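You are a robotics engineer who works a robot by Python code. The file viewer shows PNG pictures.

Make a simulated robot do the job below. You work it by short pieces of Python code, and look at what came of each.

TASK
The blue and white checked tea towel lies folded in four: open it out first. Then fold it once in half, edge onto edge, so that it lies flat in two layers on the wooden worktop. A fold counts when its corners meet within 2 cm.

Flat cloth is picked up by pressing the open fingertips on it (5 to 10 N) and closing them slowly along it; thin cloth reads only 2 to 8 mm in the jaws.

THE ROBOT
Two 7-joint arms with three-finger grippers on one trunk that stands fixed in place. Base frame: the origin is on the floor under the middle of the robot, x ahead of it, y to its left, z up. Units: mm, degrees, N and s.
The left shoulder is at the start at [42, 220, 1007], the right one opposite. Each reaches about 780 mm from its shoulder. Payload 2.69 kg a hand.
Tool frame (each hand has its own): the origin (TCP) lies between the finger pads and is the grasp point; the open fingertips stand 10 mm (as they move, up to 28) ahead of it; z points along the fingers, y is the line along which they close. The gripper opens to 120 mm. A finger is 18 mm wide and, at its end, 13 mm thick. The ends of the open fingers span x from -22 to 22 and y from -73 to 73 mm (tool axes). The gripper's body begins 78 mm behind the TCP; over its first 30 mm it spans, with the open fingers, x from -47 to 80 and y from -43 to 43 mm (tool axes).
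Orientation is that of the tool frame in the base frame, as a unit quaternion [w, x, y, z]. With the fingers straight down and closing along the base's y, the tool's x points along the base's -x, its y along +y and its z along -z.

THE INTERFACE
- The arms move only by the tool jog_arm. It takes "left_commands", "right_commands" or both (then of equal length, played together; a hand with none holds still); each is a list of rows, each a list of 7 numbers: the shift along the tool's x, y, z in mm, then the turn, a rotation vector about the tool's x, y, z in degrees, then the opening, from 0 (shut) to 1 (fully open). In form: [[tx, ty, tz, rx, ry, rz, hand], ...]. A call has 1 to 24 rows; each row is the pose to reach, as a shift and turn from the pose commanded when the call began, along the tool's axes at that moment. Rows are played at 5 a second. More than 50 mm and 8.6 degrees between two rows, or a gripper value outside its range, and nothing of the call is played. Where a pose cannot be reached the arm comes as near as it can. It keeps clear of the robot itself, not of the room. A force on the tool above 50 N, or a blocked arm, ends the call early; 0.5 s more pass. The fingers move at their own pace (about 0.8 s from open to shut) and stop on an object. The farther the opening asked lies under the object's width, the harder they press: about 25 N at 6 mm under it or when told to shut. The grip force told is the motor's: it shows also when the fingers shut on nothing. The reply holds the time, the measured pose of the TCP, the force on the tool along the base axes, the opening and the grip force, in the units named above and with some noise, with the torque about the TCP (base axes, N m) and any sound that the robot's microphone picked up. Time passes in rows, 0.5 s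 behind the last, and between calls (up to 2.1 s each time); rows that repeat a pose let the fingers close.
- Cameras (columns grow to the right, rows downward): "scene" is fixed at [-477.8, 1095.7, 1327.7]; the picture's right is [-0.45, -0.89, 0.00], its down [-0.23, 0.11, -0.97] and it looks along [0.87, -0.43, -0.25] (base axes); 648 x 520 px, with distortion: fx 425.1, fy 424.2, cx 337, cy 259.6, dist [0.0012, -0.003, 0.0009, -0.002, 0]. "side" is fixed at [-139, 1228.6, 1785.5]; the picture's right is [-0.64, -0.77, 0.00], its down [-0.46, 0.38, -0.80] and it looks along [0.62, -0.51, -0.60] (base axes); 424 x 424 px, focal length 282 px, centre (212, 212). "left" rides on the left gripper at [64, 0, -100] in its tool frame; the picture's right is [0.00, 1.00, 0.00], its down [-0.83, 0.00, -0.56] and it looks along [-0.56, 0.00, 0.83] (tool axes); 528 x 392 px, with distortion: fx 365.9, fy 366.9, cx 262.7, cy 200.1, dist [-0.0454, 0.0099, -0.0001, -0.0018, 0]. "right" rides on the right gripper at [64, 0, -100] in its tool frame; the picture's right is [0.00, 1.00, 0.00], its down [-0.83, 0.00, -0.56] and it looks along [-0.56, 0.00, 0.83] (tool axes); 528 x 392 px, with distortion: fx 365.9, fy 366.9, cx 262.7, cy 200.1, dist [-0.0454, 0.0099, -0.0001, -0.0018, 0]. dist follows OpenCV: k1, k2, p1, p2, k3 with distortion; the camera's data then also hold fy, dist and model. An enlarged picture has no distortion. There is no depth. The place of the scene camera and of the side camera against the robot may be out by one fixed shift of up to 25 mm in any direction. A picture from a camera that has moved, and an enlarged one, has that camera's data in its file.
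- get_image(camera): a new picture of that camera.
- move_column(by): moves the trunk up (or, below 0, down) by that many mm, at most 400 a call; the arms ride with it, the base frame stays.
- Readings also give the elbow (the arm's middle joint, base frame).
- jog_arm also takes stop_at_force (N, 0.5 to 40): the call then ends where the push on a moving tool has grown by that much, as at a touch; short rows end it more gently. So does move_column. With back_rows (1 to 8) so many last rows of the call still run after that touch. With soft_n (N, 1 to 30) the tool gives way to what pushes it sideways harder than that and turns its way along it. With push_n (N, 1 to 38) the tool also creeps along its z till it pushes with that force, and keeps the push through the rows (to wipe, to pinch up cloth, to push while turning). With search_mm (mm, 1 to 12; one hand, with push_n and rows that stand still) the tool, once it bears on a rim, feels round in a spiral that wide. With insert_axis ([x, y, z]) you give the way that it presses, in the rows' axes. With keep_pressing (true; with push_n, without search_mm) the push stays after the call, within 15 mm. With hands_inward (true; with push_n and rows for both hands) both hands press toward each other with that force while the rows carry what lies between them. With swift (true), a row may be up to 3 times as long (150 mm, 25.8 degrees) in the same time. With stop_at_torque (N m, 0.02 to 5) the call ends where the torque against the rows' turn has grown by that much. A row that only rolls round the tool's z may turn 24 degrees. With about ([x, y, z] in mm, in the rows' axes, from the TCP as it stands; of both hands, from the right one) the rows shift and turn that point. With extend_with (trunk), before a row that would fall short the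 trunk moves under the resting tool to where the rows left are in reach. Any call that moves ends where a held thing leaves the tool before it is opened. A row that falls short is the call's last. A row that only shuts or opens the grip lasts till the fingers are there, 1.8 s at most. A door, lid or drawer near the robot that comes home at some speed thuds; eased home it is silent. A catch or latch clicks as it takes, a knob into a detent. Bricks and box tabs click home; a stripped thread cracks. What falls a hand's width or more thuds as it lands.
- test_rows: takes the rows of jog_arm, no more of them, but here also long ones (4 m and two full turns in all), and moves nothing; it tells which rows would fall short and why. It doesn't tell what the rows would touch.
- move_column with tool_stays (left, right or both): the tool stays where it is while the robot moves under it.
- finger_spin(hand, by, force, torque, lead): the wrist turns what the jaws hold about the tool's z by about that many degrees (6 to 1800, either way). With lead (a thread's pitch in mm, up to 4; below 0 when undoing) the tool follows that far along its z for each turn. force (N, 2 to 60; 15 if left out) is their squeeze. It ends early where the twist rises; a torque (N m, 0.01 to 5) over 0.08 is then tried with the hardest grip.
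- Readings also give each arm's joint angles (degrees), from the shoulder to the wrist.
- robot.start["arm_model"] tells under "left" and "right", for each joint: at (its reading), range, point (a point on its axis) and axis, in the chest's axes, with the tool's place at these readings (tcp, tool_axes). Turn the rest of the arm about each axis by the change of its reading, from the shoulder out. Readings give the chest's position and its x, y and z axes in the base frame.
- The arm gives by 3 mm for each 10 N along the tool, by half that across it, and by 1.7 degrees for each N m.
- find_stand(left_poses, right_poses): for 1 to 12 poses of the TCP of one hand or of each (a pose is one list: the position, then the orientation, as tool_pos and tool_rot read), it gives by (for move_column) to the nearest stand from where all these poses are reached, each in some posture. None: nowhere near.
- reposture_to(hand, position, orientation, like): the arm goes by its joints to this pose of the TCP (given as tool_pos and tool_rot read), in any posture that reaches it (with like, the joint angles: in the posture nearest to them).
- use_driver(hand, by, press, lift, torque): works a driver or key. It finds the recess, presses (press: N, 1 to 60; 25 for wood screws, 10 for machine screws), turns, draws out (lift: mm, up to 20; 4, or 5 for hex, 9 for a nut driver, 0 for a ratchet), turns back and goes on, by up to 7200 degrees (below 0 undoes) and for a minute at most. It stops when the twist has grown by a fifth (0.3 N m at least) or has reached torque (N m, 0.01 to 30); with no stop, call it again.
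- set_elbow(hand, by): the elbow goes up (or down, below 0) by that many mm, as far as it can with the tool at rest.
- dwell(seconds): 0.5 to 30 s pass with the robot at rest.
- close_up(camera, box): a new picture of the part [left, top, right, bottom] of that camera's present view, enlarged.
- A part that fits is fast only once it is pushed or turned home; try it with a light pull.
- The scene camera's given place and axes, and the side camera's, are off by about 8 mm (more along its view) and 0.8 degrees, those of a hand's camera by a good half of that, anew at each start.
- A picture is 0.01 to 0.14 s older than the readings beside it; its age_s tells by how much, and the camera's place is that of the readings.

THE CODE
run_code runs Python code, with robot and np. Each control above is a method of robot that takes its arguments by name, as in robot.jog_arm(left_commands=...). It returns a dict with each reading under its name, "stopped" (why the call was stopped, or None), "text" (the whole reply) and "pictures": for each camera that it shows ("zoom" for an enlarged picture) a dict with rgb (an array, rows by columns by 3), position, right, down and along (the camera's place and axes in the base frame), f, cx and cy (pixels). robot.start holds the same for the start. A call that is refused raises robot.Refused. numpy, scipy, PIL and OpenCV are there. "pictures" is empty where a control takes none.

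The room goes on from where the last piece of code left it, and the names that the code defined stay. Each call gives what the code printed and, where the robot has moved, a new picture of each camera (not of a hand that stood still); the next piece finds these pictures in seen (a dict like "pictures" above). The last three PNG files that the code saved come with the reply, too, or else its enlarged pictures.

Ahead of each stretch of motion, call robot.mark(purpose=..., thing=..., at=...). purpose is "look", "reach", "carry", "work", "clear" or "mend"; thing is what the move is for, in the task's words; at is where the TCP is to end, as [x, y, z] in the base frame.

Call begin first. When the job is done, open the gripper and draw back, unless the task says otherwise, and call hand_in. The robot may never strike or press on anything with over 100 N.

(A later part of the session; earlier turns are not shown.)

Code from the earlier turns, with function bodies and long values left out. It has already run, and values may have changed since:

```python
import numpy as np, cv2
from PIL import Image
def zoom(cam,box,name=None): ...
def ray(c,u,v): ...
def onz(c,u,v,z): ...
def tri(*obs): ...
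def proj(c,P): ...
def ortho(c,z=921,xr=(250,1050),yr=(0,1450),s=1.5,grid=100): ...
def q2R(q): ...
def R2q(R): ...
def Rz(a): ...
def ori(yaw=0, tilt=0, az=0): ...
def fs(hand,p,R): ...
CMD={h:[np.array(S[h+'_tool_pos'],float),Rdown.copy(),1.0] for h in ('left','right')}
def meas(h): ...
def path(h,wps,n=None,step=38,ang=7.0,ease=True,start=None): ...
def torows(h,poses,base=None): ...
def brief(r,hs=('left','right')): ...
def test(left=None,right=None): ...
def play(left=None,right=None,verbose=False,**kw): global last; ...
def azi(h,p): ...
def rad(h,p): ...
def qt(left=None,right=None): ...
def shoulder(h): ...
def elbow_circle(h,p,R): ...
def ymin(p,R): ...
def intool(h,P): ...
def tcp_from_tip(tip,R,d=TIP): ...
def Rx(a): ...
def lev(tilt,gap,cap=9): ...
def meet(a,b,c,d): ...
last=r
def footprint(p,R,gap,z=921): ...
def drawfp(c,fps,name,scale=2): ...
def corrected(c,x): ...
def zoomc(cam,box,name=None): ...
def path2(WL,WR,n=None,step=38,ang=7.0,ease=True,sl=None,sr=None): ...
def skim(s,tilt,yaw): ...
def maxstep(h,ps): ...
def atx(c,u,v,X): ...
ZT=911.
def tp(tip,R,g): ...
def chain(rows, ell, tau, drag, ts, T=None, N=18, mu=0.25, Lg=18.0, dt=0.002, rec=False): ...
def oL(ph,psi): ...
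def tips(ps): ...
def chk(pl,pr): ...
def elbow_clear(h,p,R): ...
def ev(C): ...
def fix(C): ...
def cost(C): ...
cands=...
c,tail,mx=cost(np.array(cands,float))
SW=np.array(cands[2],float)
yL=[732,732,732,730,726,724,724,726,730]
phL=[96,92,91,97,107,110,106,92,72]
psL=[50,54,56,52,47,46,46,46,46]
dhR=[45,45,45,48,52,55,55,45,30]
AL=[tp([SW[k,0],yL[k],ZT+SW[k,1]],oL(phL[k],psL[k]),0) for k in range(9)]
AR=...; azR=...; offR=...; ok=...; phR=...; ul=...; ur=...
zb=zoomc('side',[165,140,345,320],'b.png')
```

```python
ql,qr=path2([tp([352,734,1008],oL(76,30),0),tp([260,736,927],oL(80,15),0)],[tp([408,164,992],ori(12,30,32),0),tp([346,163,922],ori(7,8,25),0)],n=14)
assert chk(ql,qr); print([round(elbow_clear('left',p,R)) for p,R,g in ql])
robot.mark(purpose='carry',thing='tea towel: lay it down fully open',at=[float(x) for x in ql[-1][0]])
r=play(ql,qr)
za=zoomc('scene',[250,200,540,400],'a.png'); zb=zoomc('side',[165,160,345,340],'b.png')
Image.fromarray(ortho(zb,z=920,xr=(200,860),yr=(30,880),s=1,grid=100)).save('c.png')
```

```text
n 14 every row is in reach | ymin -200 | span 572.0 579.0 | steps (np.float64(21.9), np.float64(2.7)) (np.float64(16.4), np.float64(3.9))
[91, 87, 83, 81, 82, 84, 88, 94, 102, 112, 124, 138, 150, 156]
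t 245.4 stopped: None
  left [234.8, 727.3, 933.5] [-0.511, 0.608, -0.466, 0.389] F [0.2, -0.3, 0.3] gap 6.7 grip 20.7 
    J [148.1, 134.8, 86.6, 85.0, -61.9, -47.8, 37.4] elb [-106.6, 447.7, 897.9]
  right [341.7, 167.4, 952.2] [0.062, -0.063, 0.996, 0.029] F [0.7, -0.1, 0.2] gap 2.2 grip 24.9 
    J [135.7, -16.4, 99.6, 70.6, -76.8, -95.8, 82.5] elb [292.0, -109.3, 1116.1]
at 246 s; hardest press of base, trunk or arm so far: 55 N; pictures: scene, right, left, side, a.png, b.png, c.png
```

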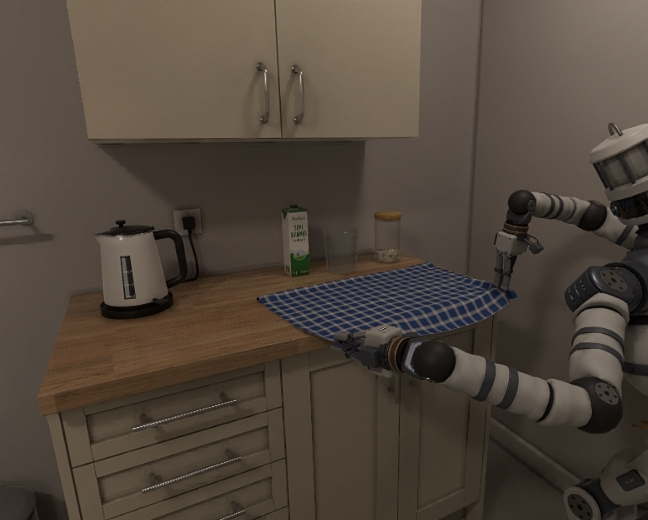

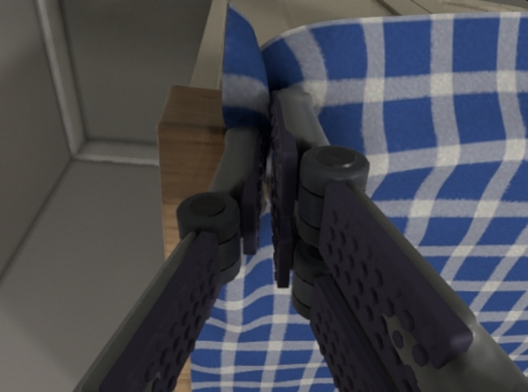

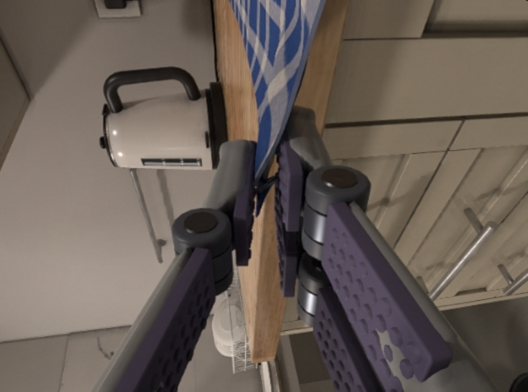

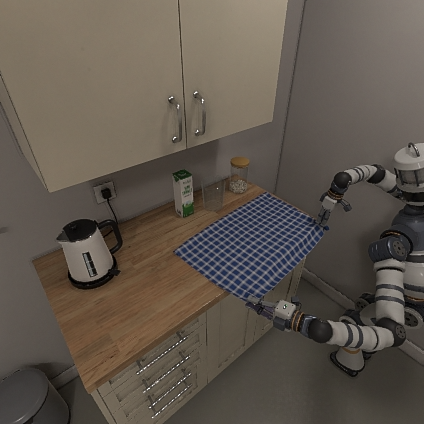

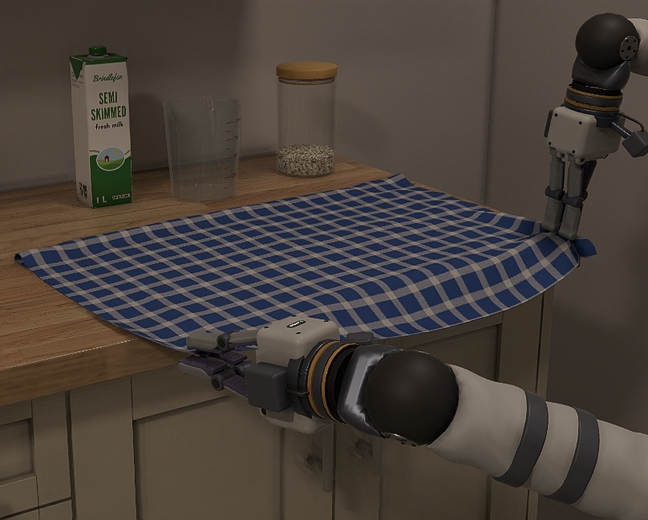

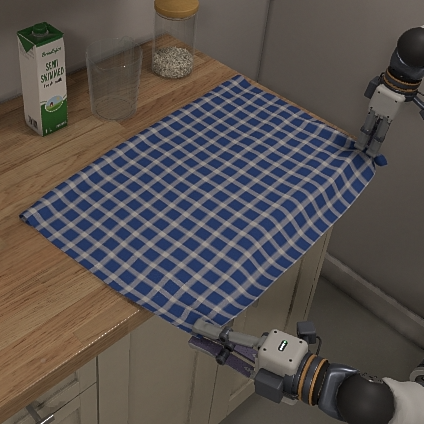

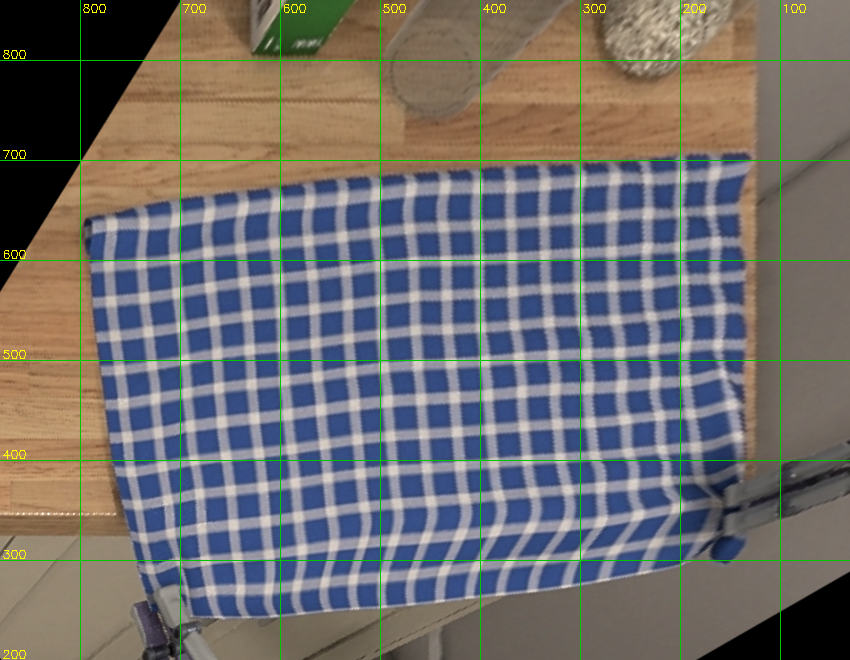

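```python
print(CMD)
zoom('scene',[250,200,540,400],'a.png')
zoom('side',[165,160,345,340],'b.png')
```

```text
{'left': [array([235.26746769, 729.37293794, 931.51485262]), array([[ 2.58819045e-01, -1.67731259e-01,  9.51251243e-01],
       [-9.65925826e-01, -4.49434555e-02,  2.54887002e-01],
       [ 5.55111512e-17, -9.84807753e-01, -1.73648178e-01]]), 0.0], 'right': [array([341.7, 167.4, 952.2]), array([[-0.98415771, -0.12459491,  0.12613367],
       [-0.11795775,  0.9912752 ,  0.05881709],
       [-0.13236148,  0.04300685, -0.99026807]]), 0.0]}
at 246 s; hardest press of base, trunk or arm so far: 55 N; pictures: a.png, b.png
```

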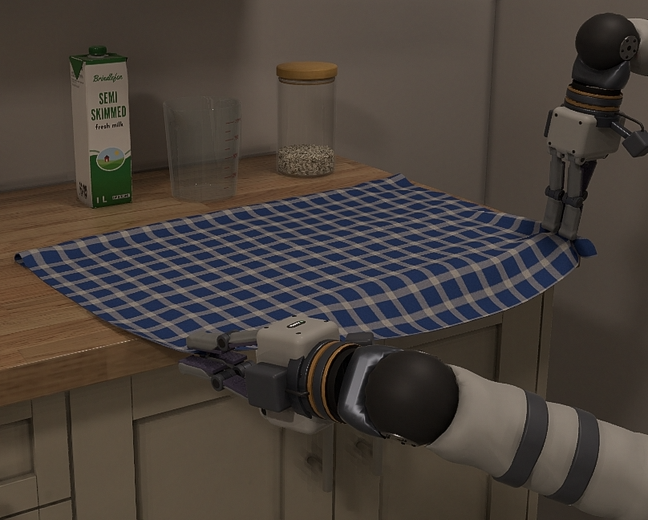

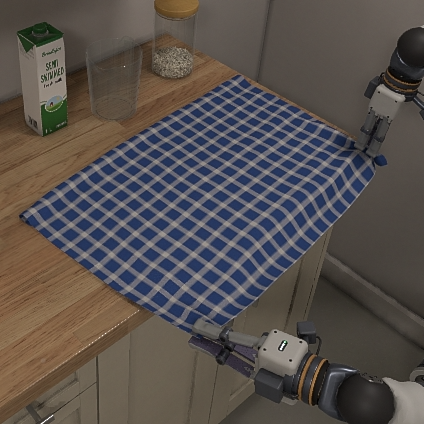

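```python
zs=zoomc('scene',[250,200,540,400]); zd=zoomc('side',[165,160,345,340])
Image.fromarray(ortho(zs,z=920,xr=(150,900),yr=(50,950),s=1.0,grid=50)).save('a.png')
Image.fromarray(ortho(zd,z=920,xr=(150,900),yr=(50,950),s=1.0,grid=50)).save('b.png')
L=robot.get_image(camera='left')['pictures']['left']; Rr=robot.get_image(camera='right')['pictures']['right']
Image.fromarray(np.hstack([L['rgb'],Rr['rgb']])).save('c.png')
print(last['text'])
```

```text
time_s: 245.4
left_tool_pos: [234.8, 727.3, 933.5]
left_tool_rot: [-0.511, 0.608, -0.466, 0.389]
left_contact_force: [0.2, -0.3, 0.3]
left_torque: [0.0, 0.03, 0.01]
left_finger_gap: 6.7
left_grip_force: 20.7
left_joint angles: [148.1, 134.8, 86.6, 85.0, -61.9, -47.8, 37.4]
left_elbow: [-106.6, 447.7, 897.9]
right_tool_pos: [341.7, 167.4, 952.2]
right_tool_rot: [0.062, -0.063, 0.996, 0.029]
right_contact_force: [0.7, -0.1, 0.2]
right_torque: [0.02, 0.0, 0.0]
right_finger_gap: 2.2
right_grip_force: 24.9
right_joint angles: [135.7, -16.4, 99.6, 70.6, -76.8, -95.8, 82.5]
right_elbow: [292.0, -109.3, 1116.1]
left joints allow a turn about the tool's z of: [210.0, -210.0]
right joints allow a turn about the tool's z of: [90.0, -250.0]
trunk travel left (down, up): [-372.0, 66.0]
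chest position: [24.3, 0.8, 1011.2]
chest axes: [[0.924, 0.0, -0.3825], [0.0, 1.0, 0.0], [0.3825, 0.0, 0.924]]
hardest press of base, trunk or arm so far: 55 N
stops so far: 1
at 246 s; hardest press of base, trunk or arm so far: 55 N; pictures: a.png, b.png, c.png
```

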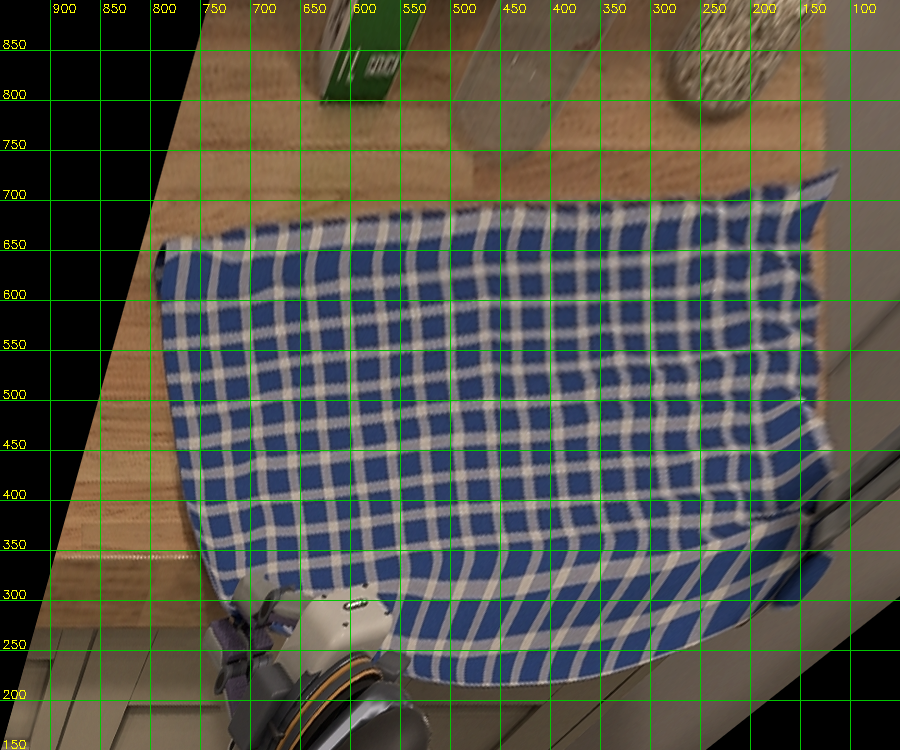

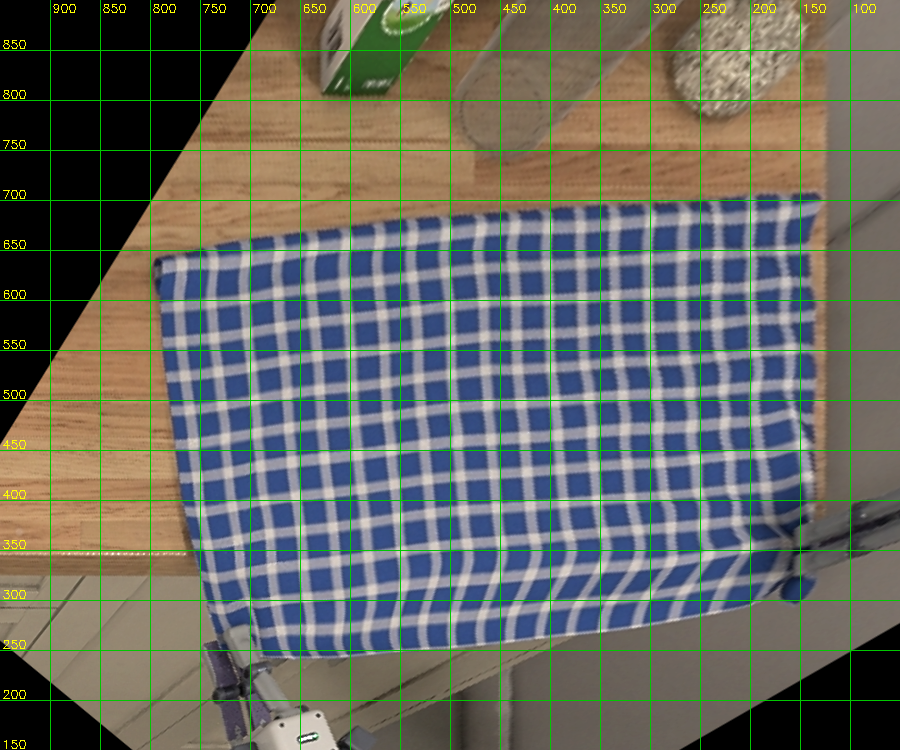

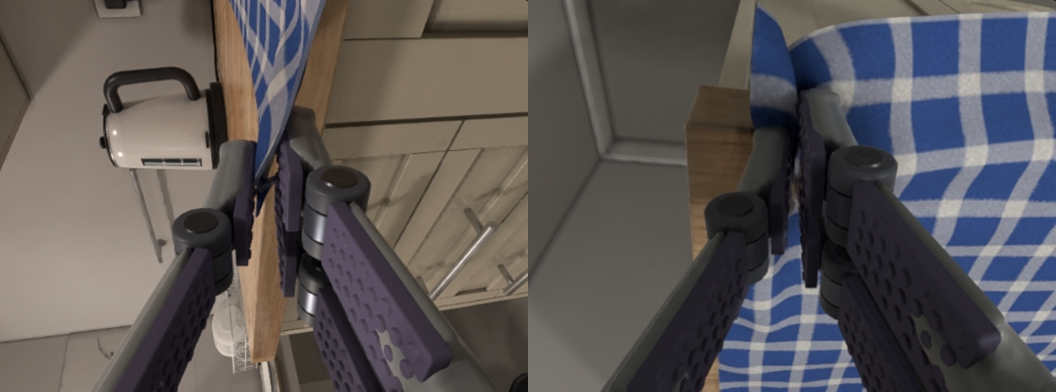

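```python
WL=[tp((285,748,965),oL(80,18),0),tp((325,757,1065),oL(80,30),0),tp((345,764,1235),oL(88,44),0),tp((338,768,1368),oL(96,52),0)]
for t3,t4 in ((51,62),(48,58),(45,55),(45,50)):
  for x4 in (335,):
    WR=[tp((354,176,945),ori(6,10,25),0),tp((368,182,1040),ori(8,26,35),0),tp((365,187,1195),ori(12,t3,42),0),tp((x4,190,1322),ori(15,t4,45),0)]
    pl,pr=path2(WL,WR)
    print(t3,t4,x4,end=' '); chk(pl,pr)
print([round(ymin(p,R)) for p,R,g in pr])
for tip in ((335,190,1322),(400,190,1260),(480,190,1200),(560,190,1170),(570,190,1090),(500,190,1020),(440,190,960),(405,190,928)):
    print(tip,[(t,round(ymin(*tp(tip,ori(10,t,40),0)[:2]))) for t in (10,20,30,40,50,60,70)])
```

```text
51 62 335 n 14 every row is in reach | ymin -192 | span 574.0 580.0 | steps (np.float64(37.7), np.float64(4.1)) (np.float64(36.7), np.float64(5.6))
48 58 335 n 14 every row is in reach | ymin -181 | span 574.0 580.0 | steps (np.float64(37.7), np.float64(4.1)) (np.float64(36.9), np.float64(5.6))
45 55 335 n 14 every row is in reach | ymin -168 | span 574.0 580.0 | steps (np.float64(37.7), np.float64(4.1)) (np.float64(36.9), np.float64(5.6))
45 50 335 n 14 right hand would fall short: row 13, 14 (row 13: joint 1, 2, 3 at its end (1 is at the shoulder); short by 11.0 mm and 0.0 degrees; the last pose is in reach with the trunk moved by 50.0 mm; with extend_with the robot looks for a place from which the rows are in reach) | ymin -168 | span 574.0 580.0 | steps (np.float64(37.7), np.float64(4.1)) (np.float64(37.4), np.float64(5.6))
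[-110, -106, -117, -129, -140, -149, -157, -163, -168, -165, -151, -125, -75, -76]
(335, 190, 1322) [(10, -24), (20, -37), (30, -50), (40, -61), (50, -70), (60, -153), (70, -197)]
(400, 190, 1260) [(10, -24), (20, -37), (30, -49), (40, -60), (50, -124), (60, -181), (70, -213)]
(480, 190, 1200) [(10, -24), (20, -37), (30, -49), (40, -60), (50, -132), (60, -184), (70, -214)]
(560, 190, 1170) [(10, -24), (20, -37), (30, -50), (40, -61), (50, -70), (60, -156), (70, -195)]
(570, 190, 1090) [(10, -24), (20, -37), (30, -49), (40, -60), (50, -139), (60, -184), (70, -211)]
(500, 190, 1020) [(10, -22), (20, -35), (30, -108), (40, -160), (50, -193), (60, -215), (70, -229)]
(440, 190, 960) [(10, -21), (20, -111), (30, -152), (40, -181), (50, -201), (60, -214), (70, -220)]
(405, 190, 928) [(10, -84), (20, -128), (30, -159), (40, -181), (50, -195), (60, -203), (70, -207)]
at 246 s; hardest press of base, trunk or arm so far: 55 N; pictures: scene, side
```

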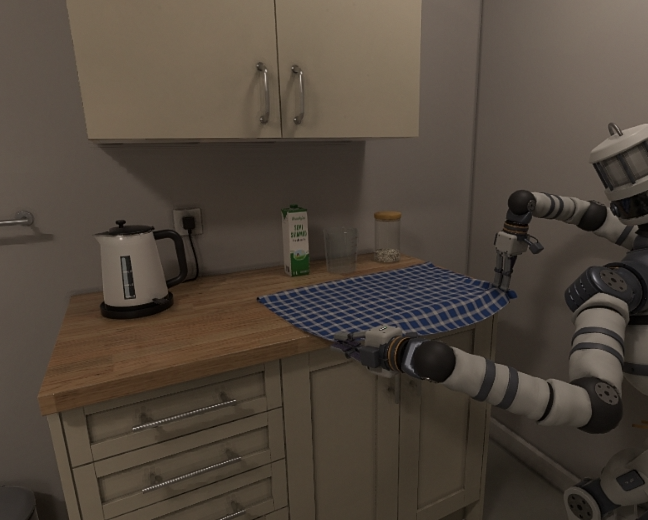

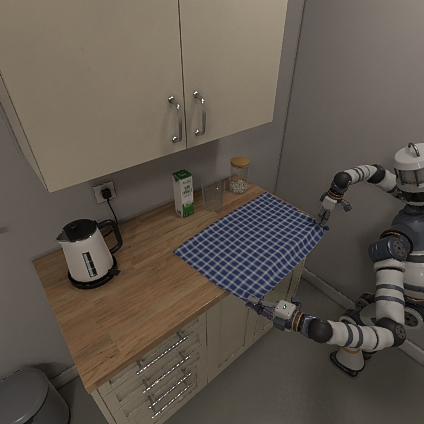

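```python
def seq(psi=(50,46,46,46,32,20),ph=(96,88,84,80,78,75),tr=(56,52,56,50,34,18),az=42):
    WL=[tp((285,748,965),oL(80,18),0),tp((325,757,1065),oL(80,28),0),tp((345,764,1235),oL(88,40),0),tp((338,768,1368),oL(ph[0],psi[0]),0),
        tp((450,768,1270),oL(ph[1],psi[1]),0),tp((555,768,1215),oL(ph[2],psi[2]),0),tp((575,768,1125),oL(ph[3],psi[3]),0),tp((470,768,1020),oL(ph[4],psi[4]),0),tp((375,768,935),oL(ph[5],psi[5]),0)]
    WR=[tp((354,176,945),ori(6,10,25),0),tp((368,182,1040),ori(8,26,35),0),tp((365,187,1195),ori(12,46,42),0),tp((335,190,1322),ori(15,tr[0],45),0),
        tp((450,190,1225),ori(12,tr[1],az),0),tp((555,190,1170),ori(12,tr[2],az),0),tp((575,190,1085),ori(10,tr[3],az),0),tp((485,190,995),ori(8,tr[4],az),0),tp((405,190,928),ori(6,tr[5],az),0)]
    return WL,WR
for kw in ({},dict(psi=(42,40,42,42,28,20)),dict(psi=(36,34,38,38,24,15)),dict(tr=(56,48,52,46,30,14)),dict(tr=(56,54,60,54,36,20))):
    WL,WR=seq(**kw); pl,pr=path2(WL,WR,n=24,ease=False); print(kw,qt(pl,pr),min(ymin(p,R) for p,R,g in pr).round()); print()
```

```text
{} every row is in reach -173.0

{'psi': (42, 40, 42, 42, 28, 20)} every row is in reach -173.0

{'psi': (36, 34, 38, 38, 24, 15)} every row is in reach -173.0

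{'tr': (56, 48, 52, 46, 30, 14)} every row is in reach -173.0

{'tr': (56, 54, 60, 54, 36, 20)} every row is in reach -173.0
at 246 s; hardest press of base, trunk or arm so far: 55 N; pictures: scene, side
```

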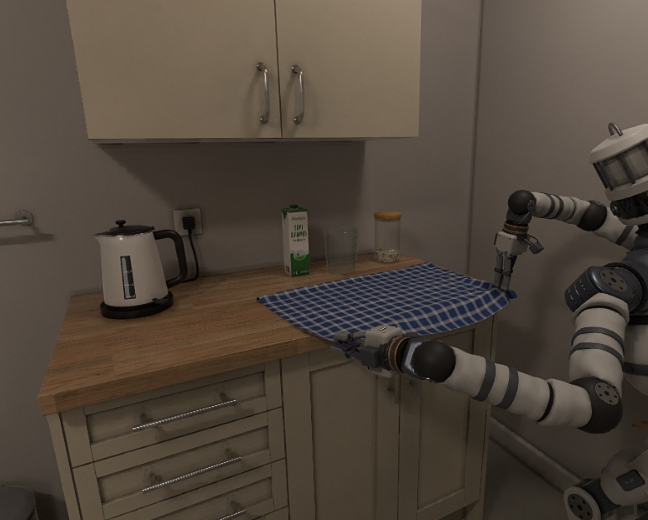

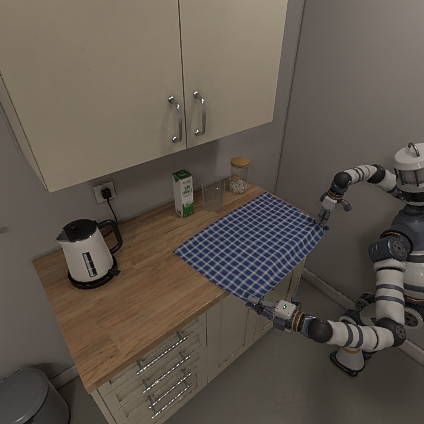

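```python
WL=[tp((285,748,965),oL(80,17),0),tp((325,757,1065),oL(80,23),0),tp((345,764,1235),oL(88,32),0),tp((338,768,1368),oL(96,38),0)]
WR=[tp((354,176,945),ori(6,10,25),0),tp((368,182,1040),ori(8,26,35),0),tp((365,187,1195),ori(12,46,42),0),tp((335,190,1322),ori(15,56,45),0)]
pl,pr=path2(WL,WR,n=18)
if chk(pl,pr):
    robot.mark(purpose='work',thing='tea towel: lift the opened towel by its two corners for the fold',at=[float(v) for v in pl[-1][0]])
    r=play(pl,pr)
    zs=zoomc('scene',[270,60,590,400],'a.png'); zd=zoomc('side',[200,110,400,330],'b.png')
```

```text
n 18 every row is in reach | ymin -172 | span 574.0 580.0 | steps (np.float64(28.4), np.float64(2.2)) (np.float64(28.1), np.float64(4.2))
t 249.7 stopped: None
  left [318.8, 750.5, 1366.5] [0.668, -0.602, 0.295, -0.323] F [0.5, 0.3, 0.6] gap 6.7 grip 21.0 
    J [163.9, 69.7, 127.7, 50.4, -136.0, -64.5, 75.4] elb [106.8, 485.1, 1107.5]
  right [321.1, 170.9, 1336.2] [0.37, -0.114, 0.876, 0.286] F [0.9, 0.5, 0.1] gap 2.2 grip 25.2 
    J [169.6, -16.0, 134.9, 39.0, -96.3, -94.0, 58.7] elb [176.1, -122.0, 1247.5]
at 250 s; hardest press of base, trunk or arm so far: 55 N; pictures: scene, right, left, side, a.png, b.png
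```

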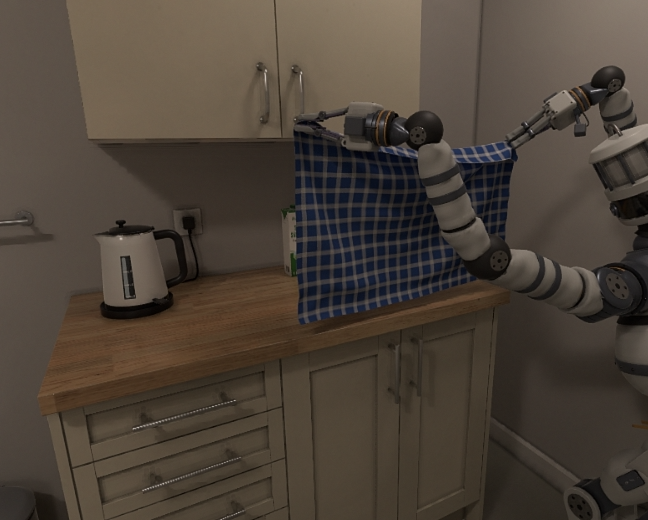

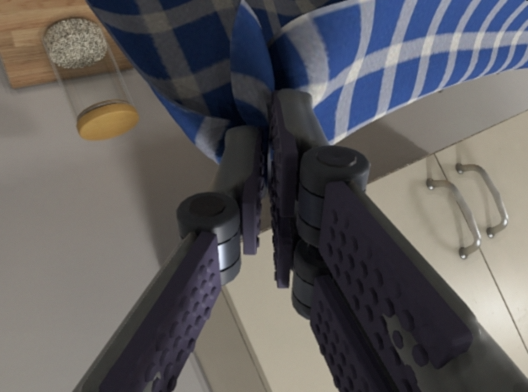

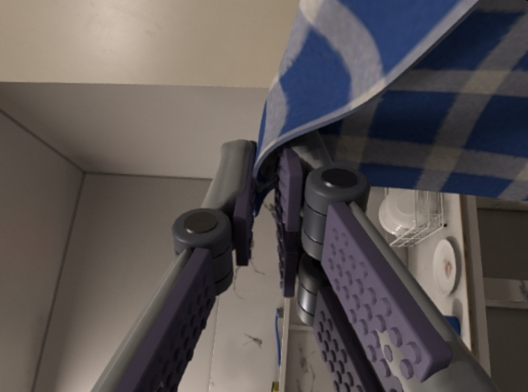

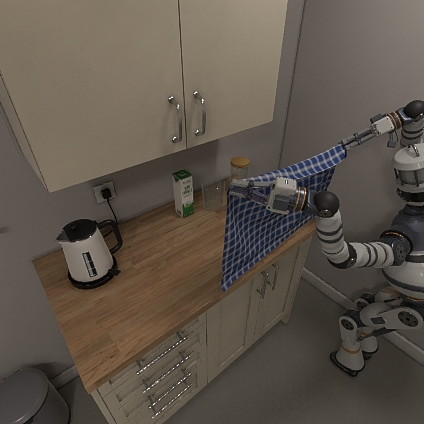

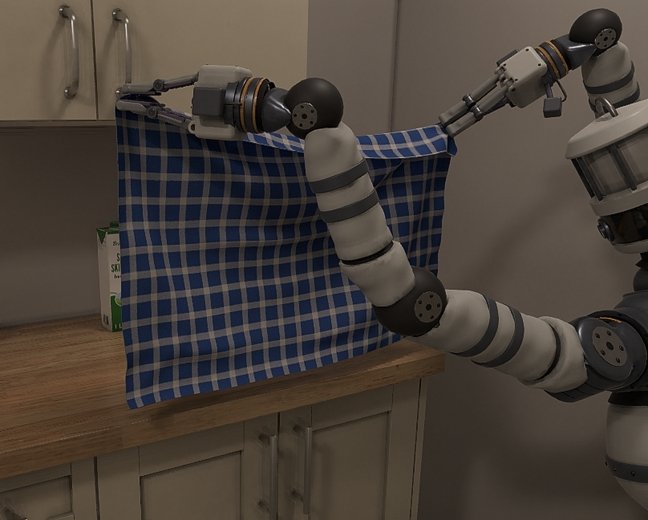

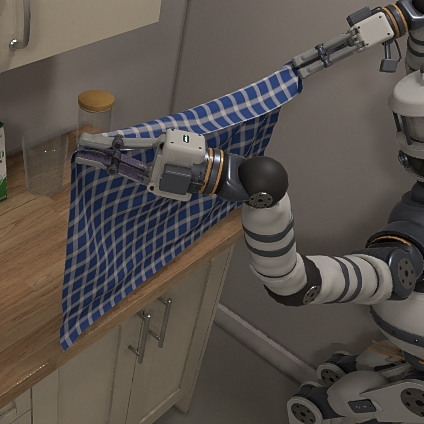

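```python
print(tri((zs,130,408),(zd,65,349)))
z1=zoomc('scene',[280,230,520,340],'a.png'); z2=zoomc('side',[215,190,345,300],'b.png')
print(z1['rgb'].shape,z2['rgb'].shape)
for uv in ((130,408),(200,394),(280,377),(340,361),(400,342)): print(uv,atx(zs,*uv,345),atx(zs,*uv,365))
for uv in ((65,349),(100,320),(150,282),(200,243),(235,215)): print(uv,onz(zd,*uv,940).round(),onz(zd,*uv,925).round())
```

```text
(array([331.4, 778.6, 949.5]), [0.6, 0.6])
(520, 648, 3) (424, 424, 3)
(130, 408) [345.  772.7 943.4] [365.  764.8 934.1]
(200, 394) [345.  656.3 942. ] [365.  645.6 932.7]
(280, 377) [345.  507.2 942. ] [365.  492.8 932.7]
(340, 361) [345.  382.3 947.9] [365.  364.9 938.8]
(400, 342) [345.  244.9 960.2] [365.  224.2 951.4]
(65, 349) [337. 774. 940.] [345. 766. 925.]
(100, 320) [345. 675. 940.] [354. 666. 925.]
(150, 282) [352. 521. 940.] [360. 509. 925.]
(200, 243) [362. 339. 940.] [371. 323. 925.]
(235, 215) [371. 189. 940.] [380. 171. 925.]
at 252 s; hardest press of base, trunk or arm so far: 55 N; pictures: a.png, b.png
```

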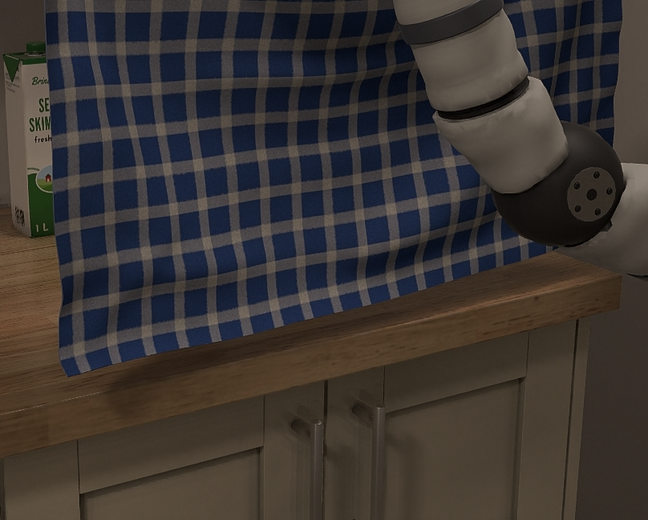

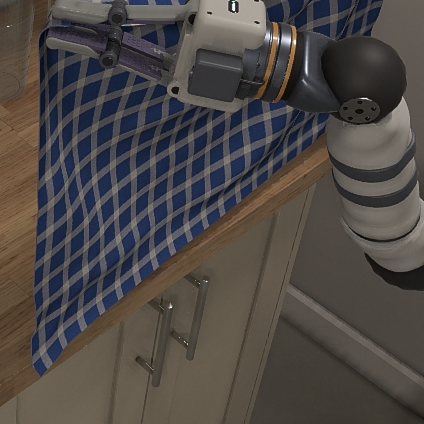

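```python
for xb,tb in ((308,58),(308,62),(315,58)):
    WL=[tp((xb+6,773,1345),oL(95,38),0),tp((xb+10,778,1303),oL(92,38),0),tp((400,781,1277),oL(89,38),0),tp((490,781,1246),oL(86,40),0)]
    WR=[tp((xb,192,1296),ori(15,tb,45),0),tp((xb+4,196,1251),ori(14,tb-3,45),0),tp((400,199,1225),ori(12,51,42),0),tp((490,199,1194),ori(12,50,42),0)]
    pl,pr=path2(WL,WR,n=16); print(xb,tb,end=' '); chk(pl,pr)
    WL2=WL+[tp((545,781,1220),oL(84,44),0),tp((580,781,1125),oL(80,44),0),tp((470,781,1020),oL(78,30),0),tp((375,781,935),oL(75,18),0)]
    WR2=WR+[tp((545,199,1170),ori(12,52,42),0),tp((580,199,1085),ori(10,47,42),0),tp((485,199,995),ori(8,31,42),0),tp((405,199,928),ori(6,16,42),0)]
    a,b=path2(WL2,WR2,n=24,ease=False); print(qt(a,b))
```

```text
308 58 n 16 right hand would fall short: row 3, 4, 5, 6, 7 (row 3: the arm would meet the robot's body; short by 9.0 mm and 0.0 degrees; another posture of the arm reaches the last pose; with extend_with the robot looks for a place from which the rows are in reach) | ymin -191 | span 581.0 585.0 | steps (np.float64(22.0), np.float64(1.3)) (np.float64(23.5), np.float64(1.4))
left hand would fall short: row 12 (row 12: the arm is stretched; short by 8.0 mm and 0.0 degrees; another posture of the arm reaches the last pose; with extend_with the robot looks for a place from which the rows are in reach)
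right hand would fall short: row 2, 3, 4, 12 (row 2: the arm would meet the robot's body; short by 30.0 mm and 1.0 degrees; another posture of the arm reaches the last pose; with extend_with the robot looks for a place from which the rows are in reach)
308 62 n 16 right hand would fall short: row 3, 4, 5, 6, 7 (row 3: the arm would meet the robot's body; short by 14.0 mm and 2.0 degrees; another posture of the arm reaches the last pose; with extend_with the robot looks for a place from which the rows are in reach) | ymin -205 | span 581.0 585.0 | steps (np.float64(22.0), np.float64(1.3)) (np.float64(23.7), np.float64(2.8))
left hand would fall short: row 12 (row 12: the arm is stretched; short by 8.0 mm and 0.0 degrees; another posture of the arm reaches the last pose; with extend_with the robot looks for a place from which the rows are in reach)
right hand would fall short: row 1, 2, 3, 4, 12 (row 1: the arm would meet the robot's body; short by 5.0 mm and 1.0 degrees; another posture of the arm reaches the last pose; with extend_with the robot looks for a place from which the rows are in reach)
315 58 n 16 right hand would fall short: row 3, 4, 5, 6 (row 3: the arm would meet the robot's body; short by 3.0 mm and 0.0 degrees; another posture of the arm reaches the last pose; with extend_with the robot looks for a place from which the rows are in reach) | ymin -190 | span 581.0 585.0 | steps (np.float64(20.8), np.float64(1.2)) (np.float64(22.3), np.float64(1.3))
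left hand would fall short: row 12 (row 12: the arm is stretched; short by 8.0 mm and 0.0 degrees; another posture of the arm reaches the last pose; with extend_with the robot looks for a place from which the rows are in reach)
right hand would fall short: row 2, 3, 12 (row 2: the arm would meet the robot's body; short by 27.0 mm and 1.0 degrees; another posture of the arm reaches the last pose; with extend_with the robot looks for a place from which the rows are in reach)
at 254 s; hardest press of base, trunk or arm so far: 55 N; pictures: scene, side
```

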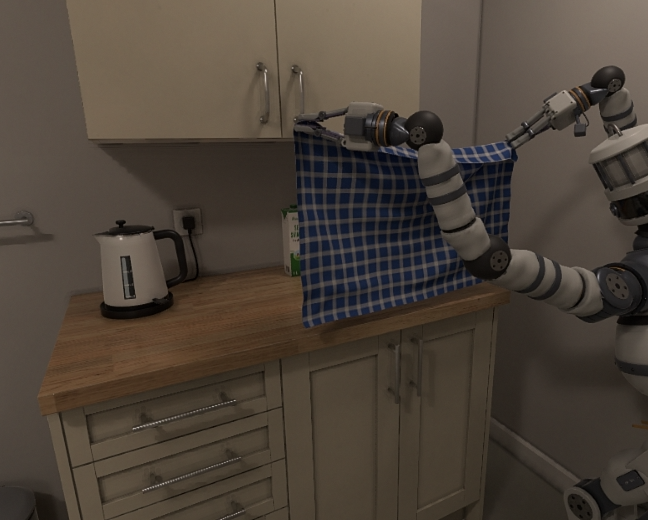

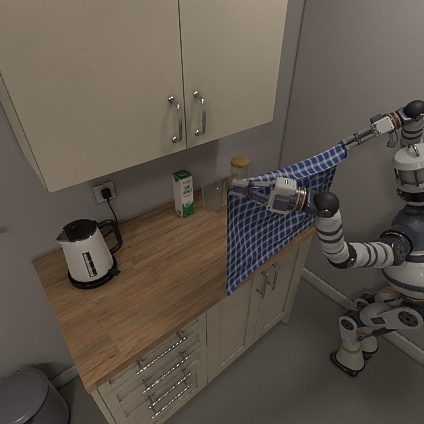

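```python
z1=zoomc('scene',[280,230,520,340],'a.png'); z2=zoomc('side',[215,190,345,300],'b.png')
z3=zoomc('scene',[440,130,540,310],'c.png')
```

```text
at 254 s; hardest press of base, trunk or arm so far: 55 N; pictures: a.png, b.png, c.png
```

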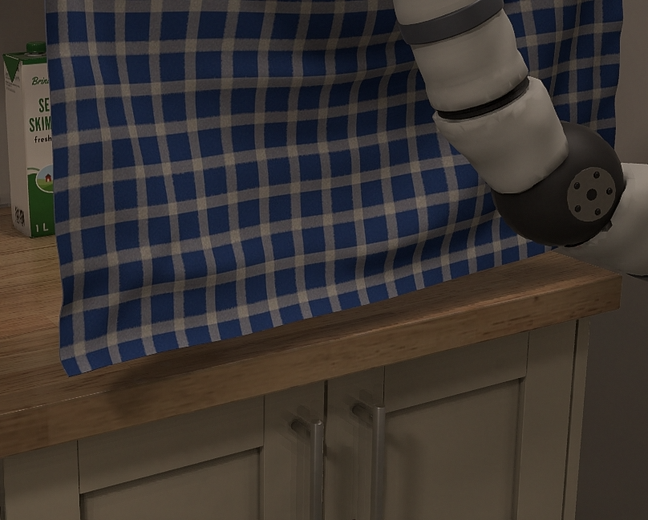

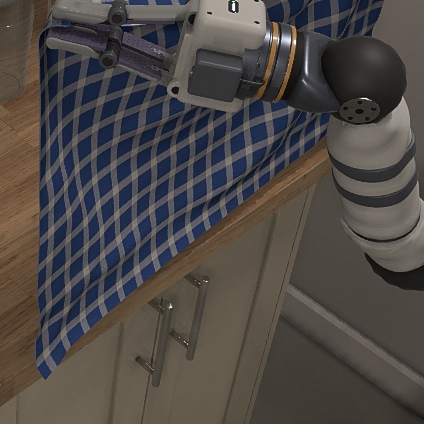

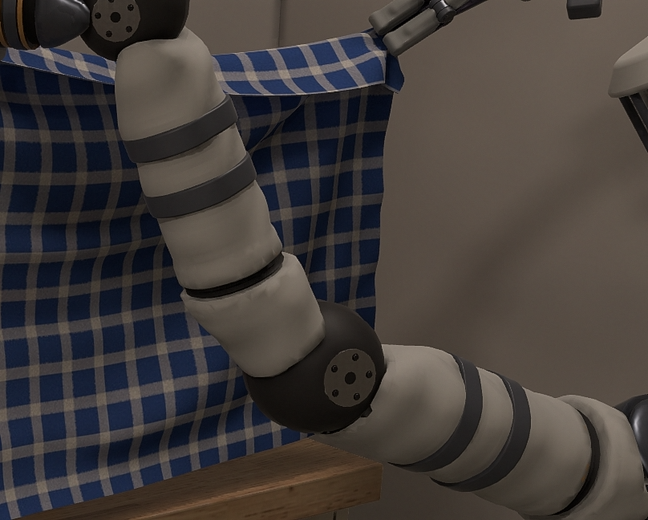

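```python
print('LB',tri((z1,70,377),(z2,45,379)))
zd=zoomc('side',[300,130,370,240],'b.png')
for uv in ((391,100),(383,170),(378,260),(375,320)): print(uv,[atx(z3,*uv,X) for X in (335,350,365,380)])
for uv in ((0,519),(100,492),(200,466),(290,440),(308,433)): print(uv,[atx(z3,*uv,X) for X in (345,365)])
```

```text
LB (array([298. , 785.3, 960.3]), [0.4, 0.4])
(391, 100) [array([ 335. ,  167.2, 1279.2]), array([ 350. ,  150. , 1278.4]), array([ 365. ,  132.9, 1277.5]), array([ 380. ,  115.7, 1276.7])]
(383, 170) [array([ 335. ,  170. , 1216.1]), array([ 350. ,  152.9, 1214.1]), array([ 365. ,  135.8, 1212.1]), array([ 380. ,  118.6, 1210.1])]
(378, 260) [array([ 335. ,  166.7, 1131.8]), array([ 350. ,  149.5, 1128.3]), array([ 365. ,  132.3, 1124.8]), array([ 380. ,  115.2, 1121.2])]
(375, 320) [array([ 335. ,  163.9, 1073.8]), array([ 350. ,  146.7, 1069.1]), array([ 365. ,  129.5, 1064.5]), array([ 380. ,  112.3, 1059.9])]
(0, 519) [array([345. , 577.9, 946.8]), array([365. , 565.3, 937.6])]
(100, 492) [array([345. , 474.8, 952.3]), array([365. , 459.7, 943.3])]
(200, 466) [array([345. , 362.7, 957.4]), array([365. , 344.8, 948.5])]
(290, 440) [array([345. , 253.1, 965. ]), array([365. , 232.6, 956.3])]
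(308, 433) [array([345. , 230.3, 968.5]), array([365. , 209.3, 959.8])]
at 254 s; hardest press of base, trunk or arm so far: 55 N; pictures: b.png
```

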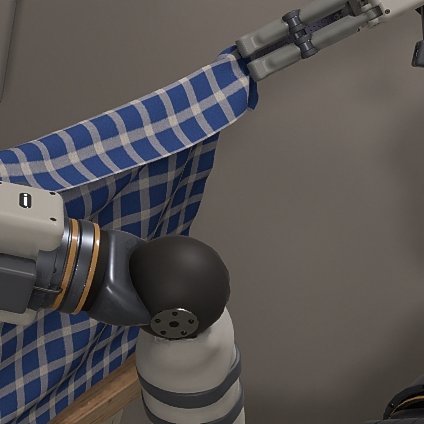

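```python
for uv in ((220,135),(208,180),(195,225)): print(uv,[atx(zd,*uv,X) for X in (335,350,365,380)])
for xb,tb,yb in ((322,54,190),(325,52,192),(320,52,188),(328,54,195)):
    WL=[tp((320,773,1345),oL(95,38),0),tp((330,777,1310),oL(92,38),0),tp((400,781,1272),oL(89,40),0),tp((480,781,1235),oL(86,44),0)]
    WR=[tp((xb,yb,1296),ori(15,tb,45),0),tp((xb+14,yb+4,1258),ori(14,tb-3,45),0),tp((400,199,1218),ori(12,49,42),0),tp((480,199,1180),ori(12,49,42),0)]
    pl,pr=path2(WL,WR,n=14); print(xb,tb,end=' '); chk(pl,pr)
```

```text
(220, 135) [array([ 335. ,  179. , 1247.6]), array([ 350. ,  146.1, 1230.8]), array([ 365. ,  113.1, 1214. ]), array([ 380. ,   80.2, 1197.2])]
(208, 180) [array([ 335. ,  176.6, 1193.2]), array([ 350. ,  143.6, 1174.7]), array([ 365. ,  110.5, 1156.2]), array([ 380. ,   77.5, 1137.6])]
(195, 225) [array([ 335. ,  176.4, 1136.5]), array([ 350. ,  143.4, 1116.2]), array([ 365. ,  110.4, 1095.8]), array([ 380. ,   77.3, 1075.5])]
322 54 n 14 every row is in reach | ymin -167 | span 581.0 586.0 | steps (np.float64(21.9), np.float64(1.5)) (np.float64(20.8), np.float64(1.5))
325 52 n 14 every row is in reach | ymin -156 | span 581.0 585.0 | steps (np.float64(21.9), np.float64(1.5)) (np.float64(20.9), np.float64(2.0))
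320 52 n 14 every row is in reach | ymin -160 | span 582.0 588.0 | steps (np.float64(21.9), np.float64(1.5)) (np.float64(20.9), np.float64(2.0))
328 54 n 14 every row is in reach | ymin -160 | span 580.0 585.0 | steps (np.float64(21.9), np.float64(1.5)) (np.float64(20.8), np.float64(1.5))
at 254 s; hardest press of base, trunk or arm so far: 55 N; pictures: scene, side
```

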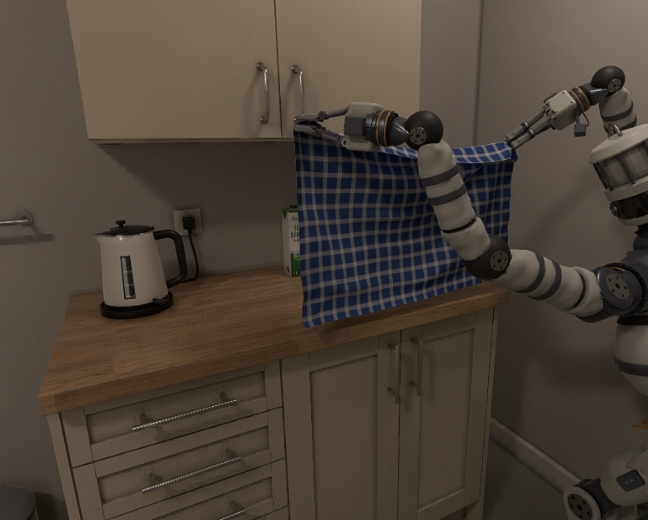

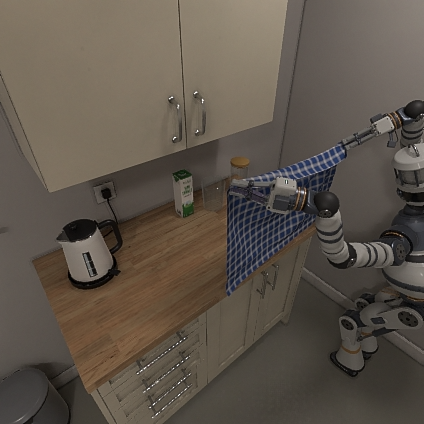

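```python
for xb,tb,yb,t2,az in ((320,52,188,48,45),(320,52,188,46,45),(320,52,188,44,45),(322,52,190,48,45),(320,52,188,48,52)):
    WL=[tp((318,769,1352),oL(95,38),0),tp((318,770,1308),oL(92,38),0),tp((395,778,1280),oL(89,40),0),tp((480,781,1243),oL(86,44),0)]
    WR=[tp((xb,yb,1303),ori(15,tb,45),0),tp((xb+2,yb,1252),ori(14,t2,az),0),tp((398,196,1222),ori(12,48,42),0),tp((480,199,1186),ori(12,49,42),0)]
    pl,pr=path2(WL,WR,n=18); print(xb,tb,t2,az,end=' '); chk(pl,pr)
```

```text
320 52 48 45 n 18 right hand would fall short: row 6 (row 6: the arm would meet the robot's body; short by 7.0 mm and 1.0 degrees; another posture of the arm reaches the last pose; with extend_with the robot looks for a place from which the rows are in reach) | ymin -168 | span 581.0 585.0 | steps (np.float64(19.8), np.float64(0.9)) (np.float64(18.9), np.float64(1.9))
320 52 46 45 n 18 every row is in reach | ymin -160 | span 581.0 585.0 | steps (np.float64(19.7), np.float64(0.9)) (np.float64(18.6), np.float64(2.2))
320 52 44 45 n 18 every row is in reach | ymin -152 | span 581.0 585.0 | steps (np.float64(19.6), np.float64(1.0)) (np.float64(18.4), np.float64(2.6))
322 52 48 45 n 18 every row is in reach | ymin -165 | span 580.0 585.0 | steps (np.float64(19.8), np.float64(0.9)) (np.float64(18.4), np.float64(1.9))
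320 52 48 52 n 18 every row is in reach | ymin -179 | span 581.0 585.0 | steps (np.float64(19.8), np.float64(0.9)) (np.float64(18.3), np.float64(2.3))
at 254 s; hardest press of base, trunk or arm so far: 55 N; pictures: scene, side
```

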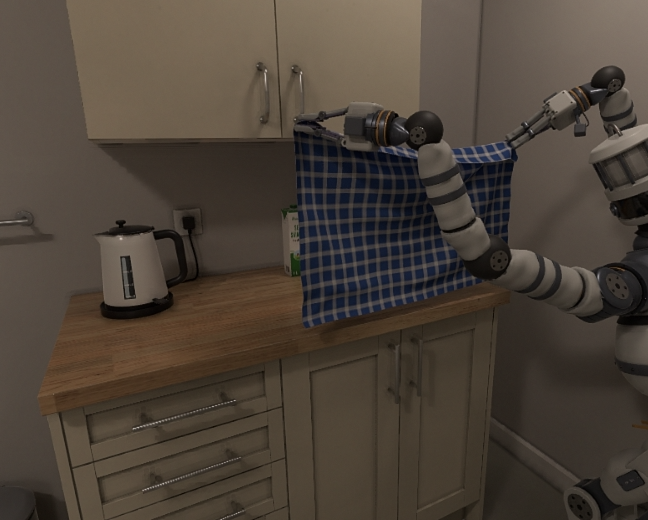

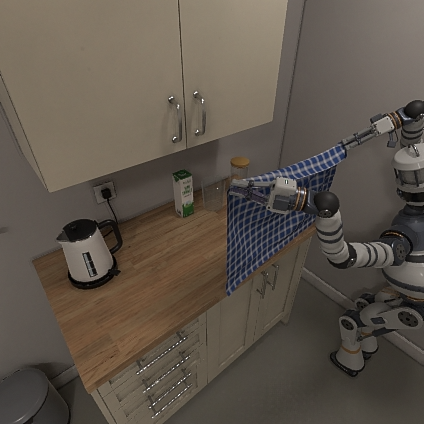

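```python
WL=[tp((318,768,1352),oL(95,38),0),tp((318,768,1308),oL(92,38),0),tp((395,776,1280),oL(89,40),0),tp((480,779,1243),oL(86,44),0)]
WR=[tp((320,188,1303),ori(15,52,45),0),tp((322,188,1252),ori(14,46,45),0),tp((398,196,1222),ori(12,48,42),0),tp((480,199,1186),ori(12,49,42),0)]
pl,pr=path2(WL,WR,n=19)
if chk(pl,pr):
    robot.mark(purpose='work',thing='tea towel: lay its lower half on the worktop',at=[float(v) for v in pl[-1][0]])
    r=play(pl,pr)
    zs=zoomc('scene',[250,130,560,380],'a.png'); zd=zoomc('side',[185,140,365,320],'b.png')
```

```text
n 19 every row is in reach | ymin -159 | span 580.0 583.0 | steps (np.float64(18.6), np.float64(0.9)) (np.float64(17.6), np.float64(2.1))
t 258.0 stopped: None
  left [460.5, 762.0, 1246.4] [-0.628, 0.674, -0.284, 0.264] F [-0.3, -0.1, -0.3] gap 6.7 grip 20.3 
    J [141.6, 68.6, 118.2, 48.9, -140.6, -51.8, 100.3] elb [150.2, 480.4, 1077.6]
  right [465.0, 182.3, 1202.1] [0.334, -0.094, 0.905, 0.244] F [0.2, 0.2, -0.4] gap 2.2 grip 24.6 
    J [151.2, -14.0, 115.4, 43.5, -93.0, -81.1, 54.8] elb [251.3, -123.8, 1184.8]
at 258 s; hardest press of base, trunk or arm so far: 55 N; pictures: scene, right, left, side, a.png, b.png
```

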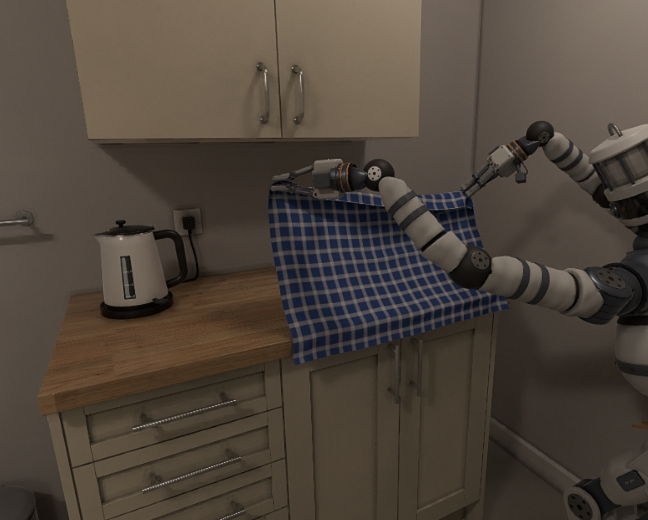

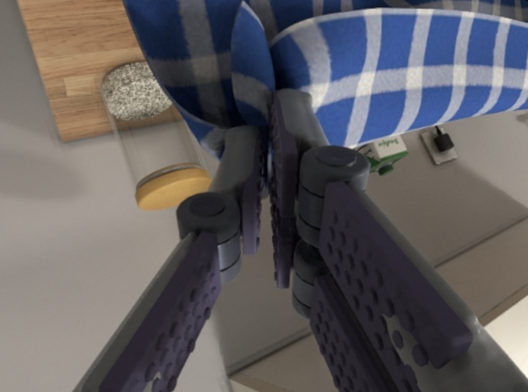

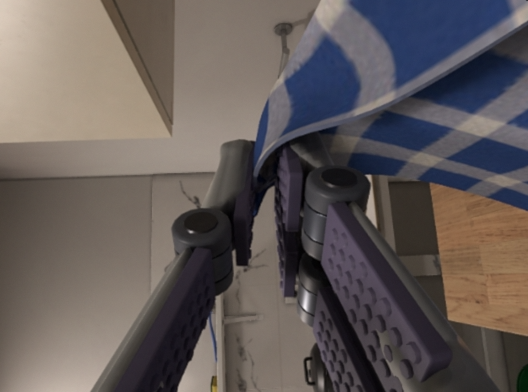

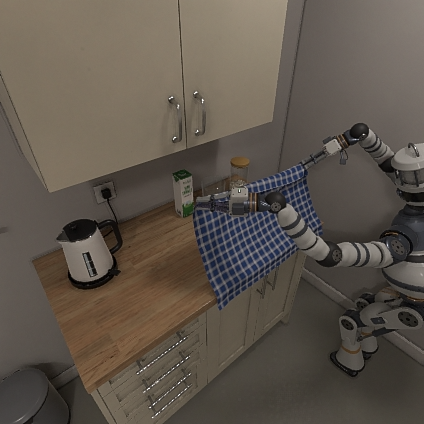

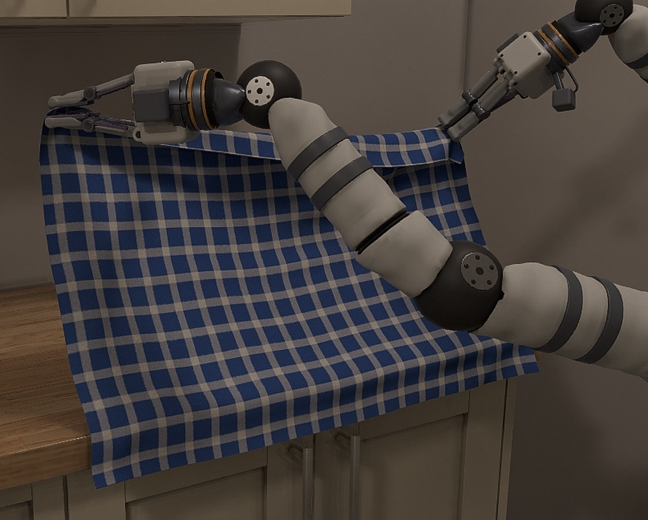

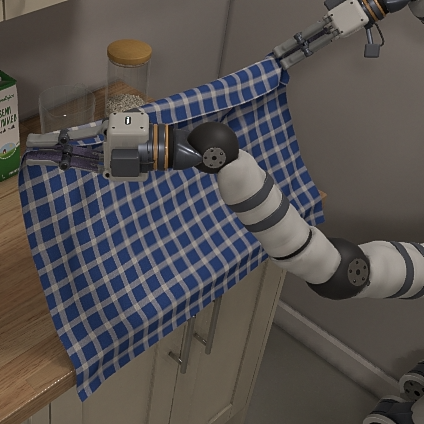

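```python
print('LB',tri((zs,95,488),(zd,85,401)))
print('RB',tri((zs,539,372),(zd,325,222)))
for uv in ((95,488),(200,463),(300,438),(400,408),(480,384),(539,372)): print(uv,[atx(zs,*uv,X) for X in (320,335)])
z1=zoomc('scene',[440,260,530,330],'a.png'); z2=zoomc('side',[295,200,345,250],'b.png')
```

```text
LB (array([317.2, 804.7, 872.6]), [2.1, 2.1])
RB (array([317.3, 156.2, 878.4]), [0.2, 0.2])
(95, 488) [array([320. , 805.7, 870.4]), array([335. , 800.2, 861.9])]
(200, 463) [array([320. , 680.3, 868.7]), array([335. , 672.5, 860.1])]
(300, 438) [array([320. , 546.5, 868.4]), array([335. , 536.1, 859.8])]
(400, 408) [array([320. , 396.3, 874.9]), array([335. , 383.1, 866.4])]
(480, 384) [array([320. , 262.3, 880.7]), array([335. , 246.6, 872.4])]
(539, 372) [array([320. , 153.3, 876.9]), array([335. , 135.6, 868.5])]
at 258 s; hardest press of base, trunk or arm so far: 55 N; pictures: a.png, b.png
```

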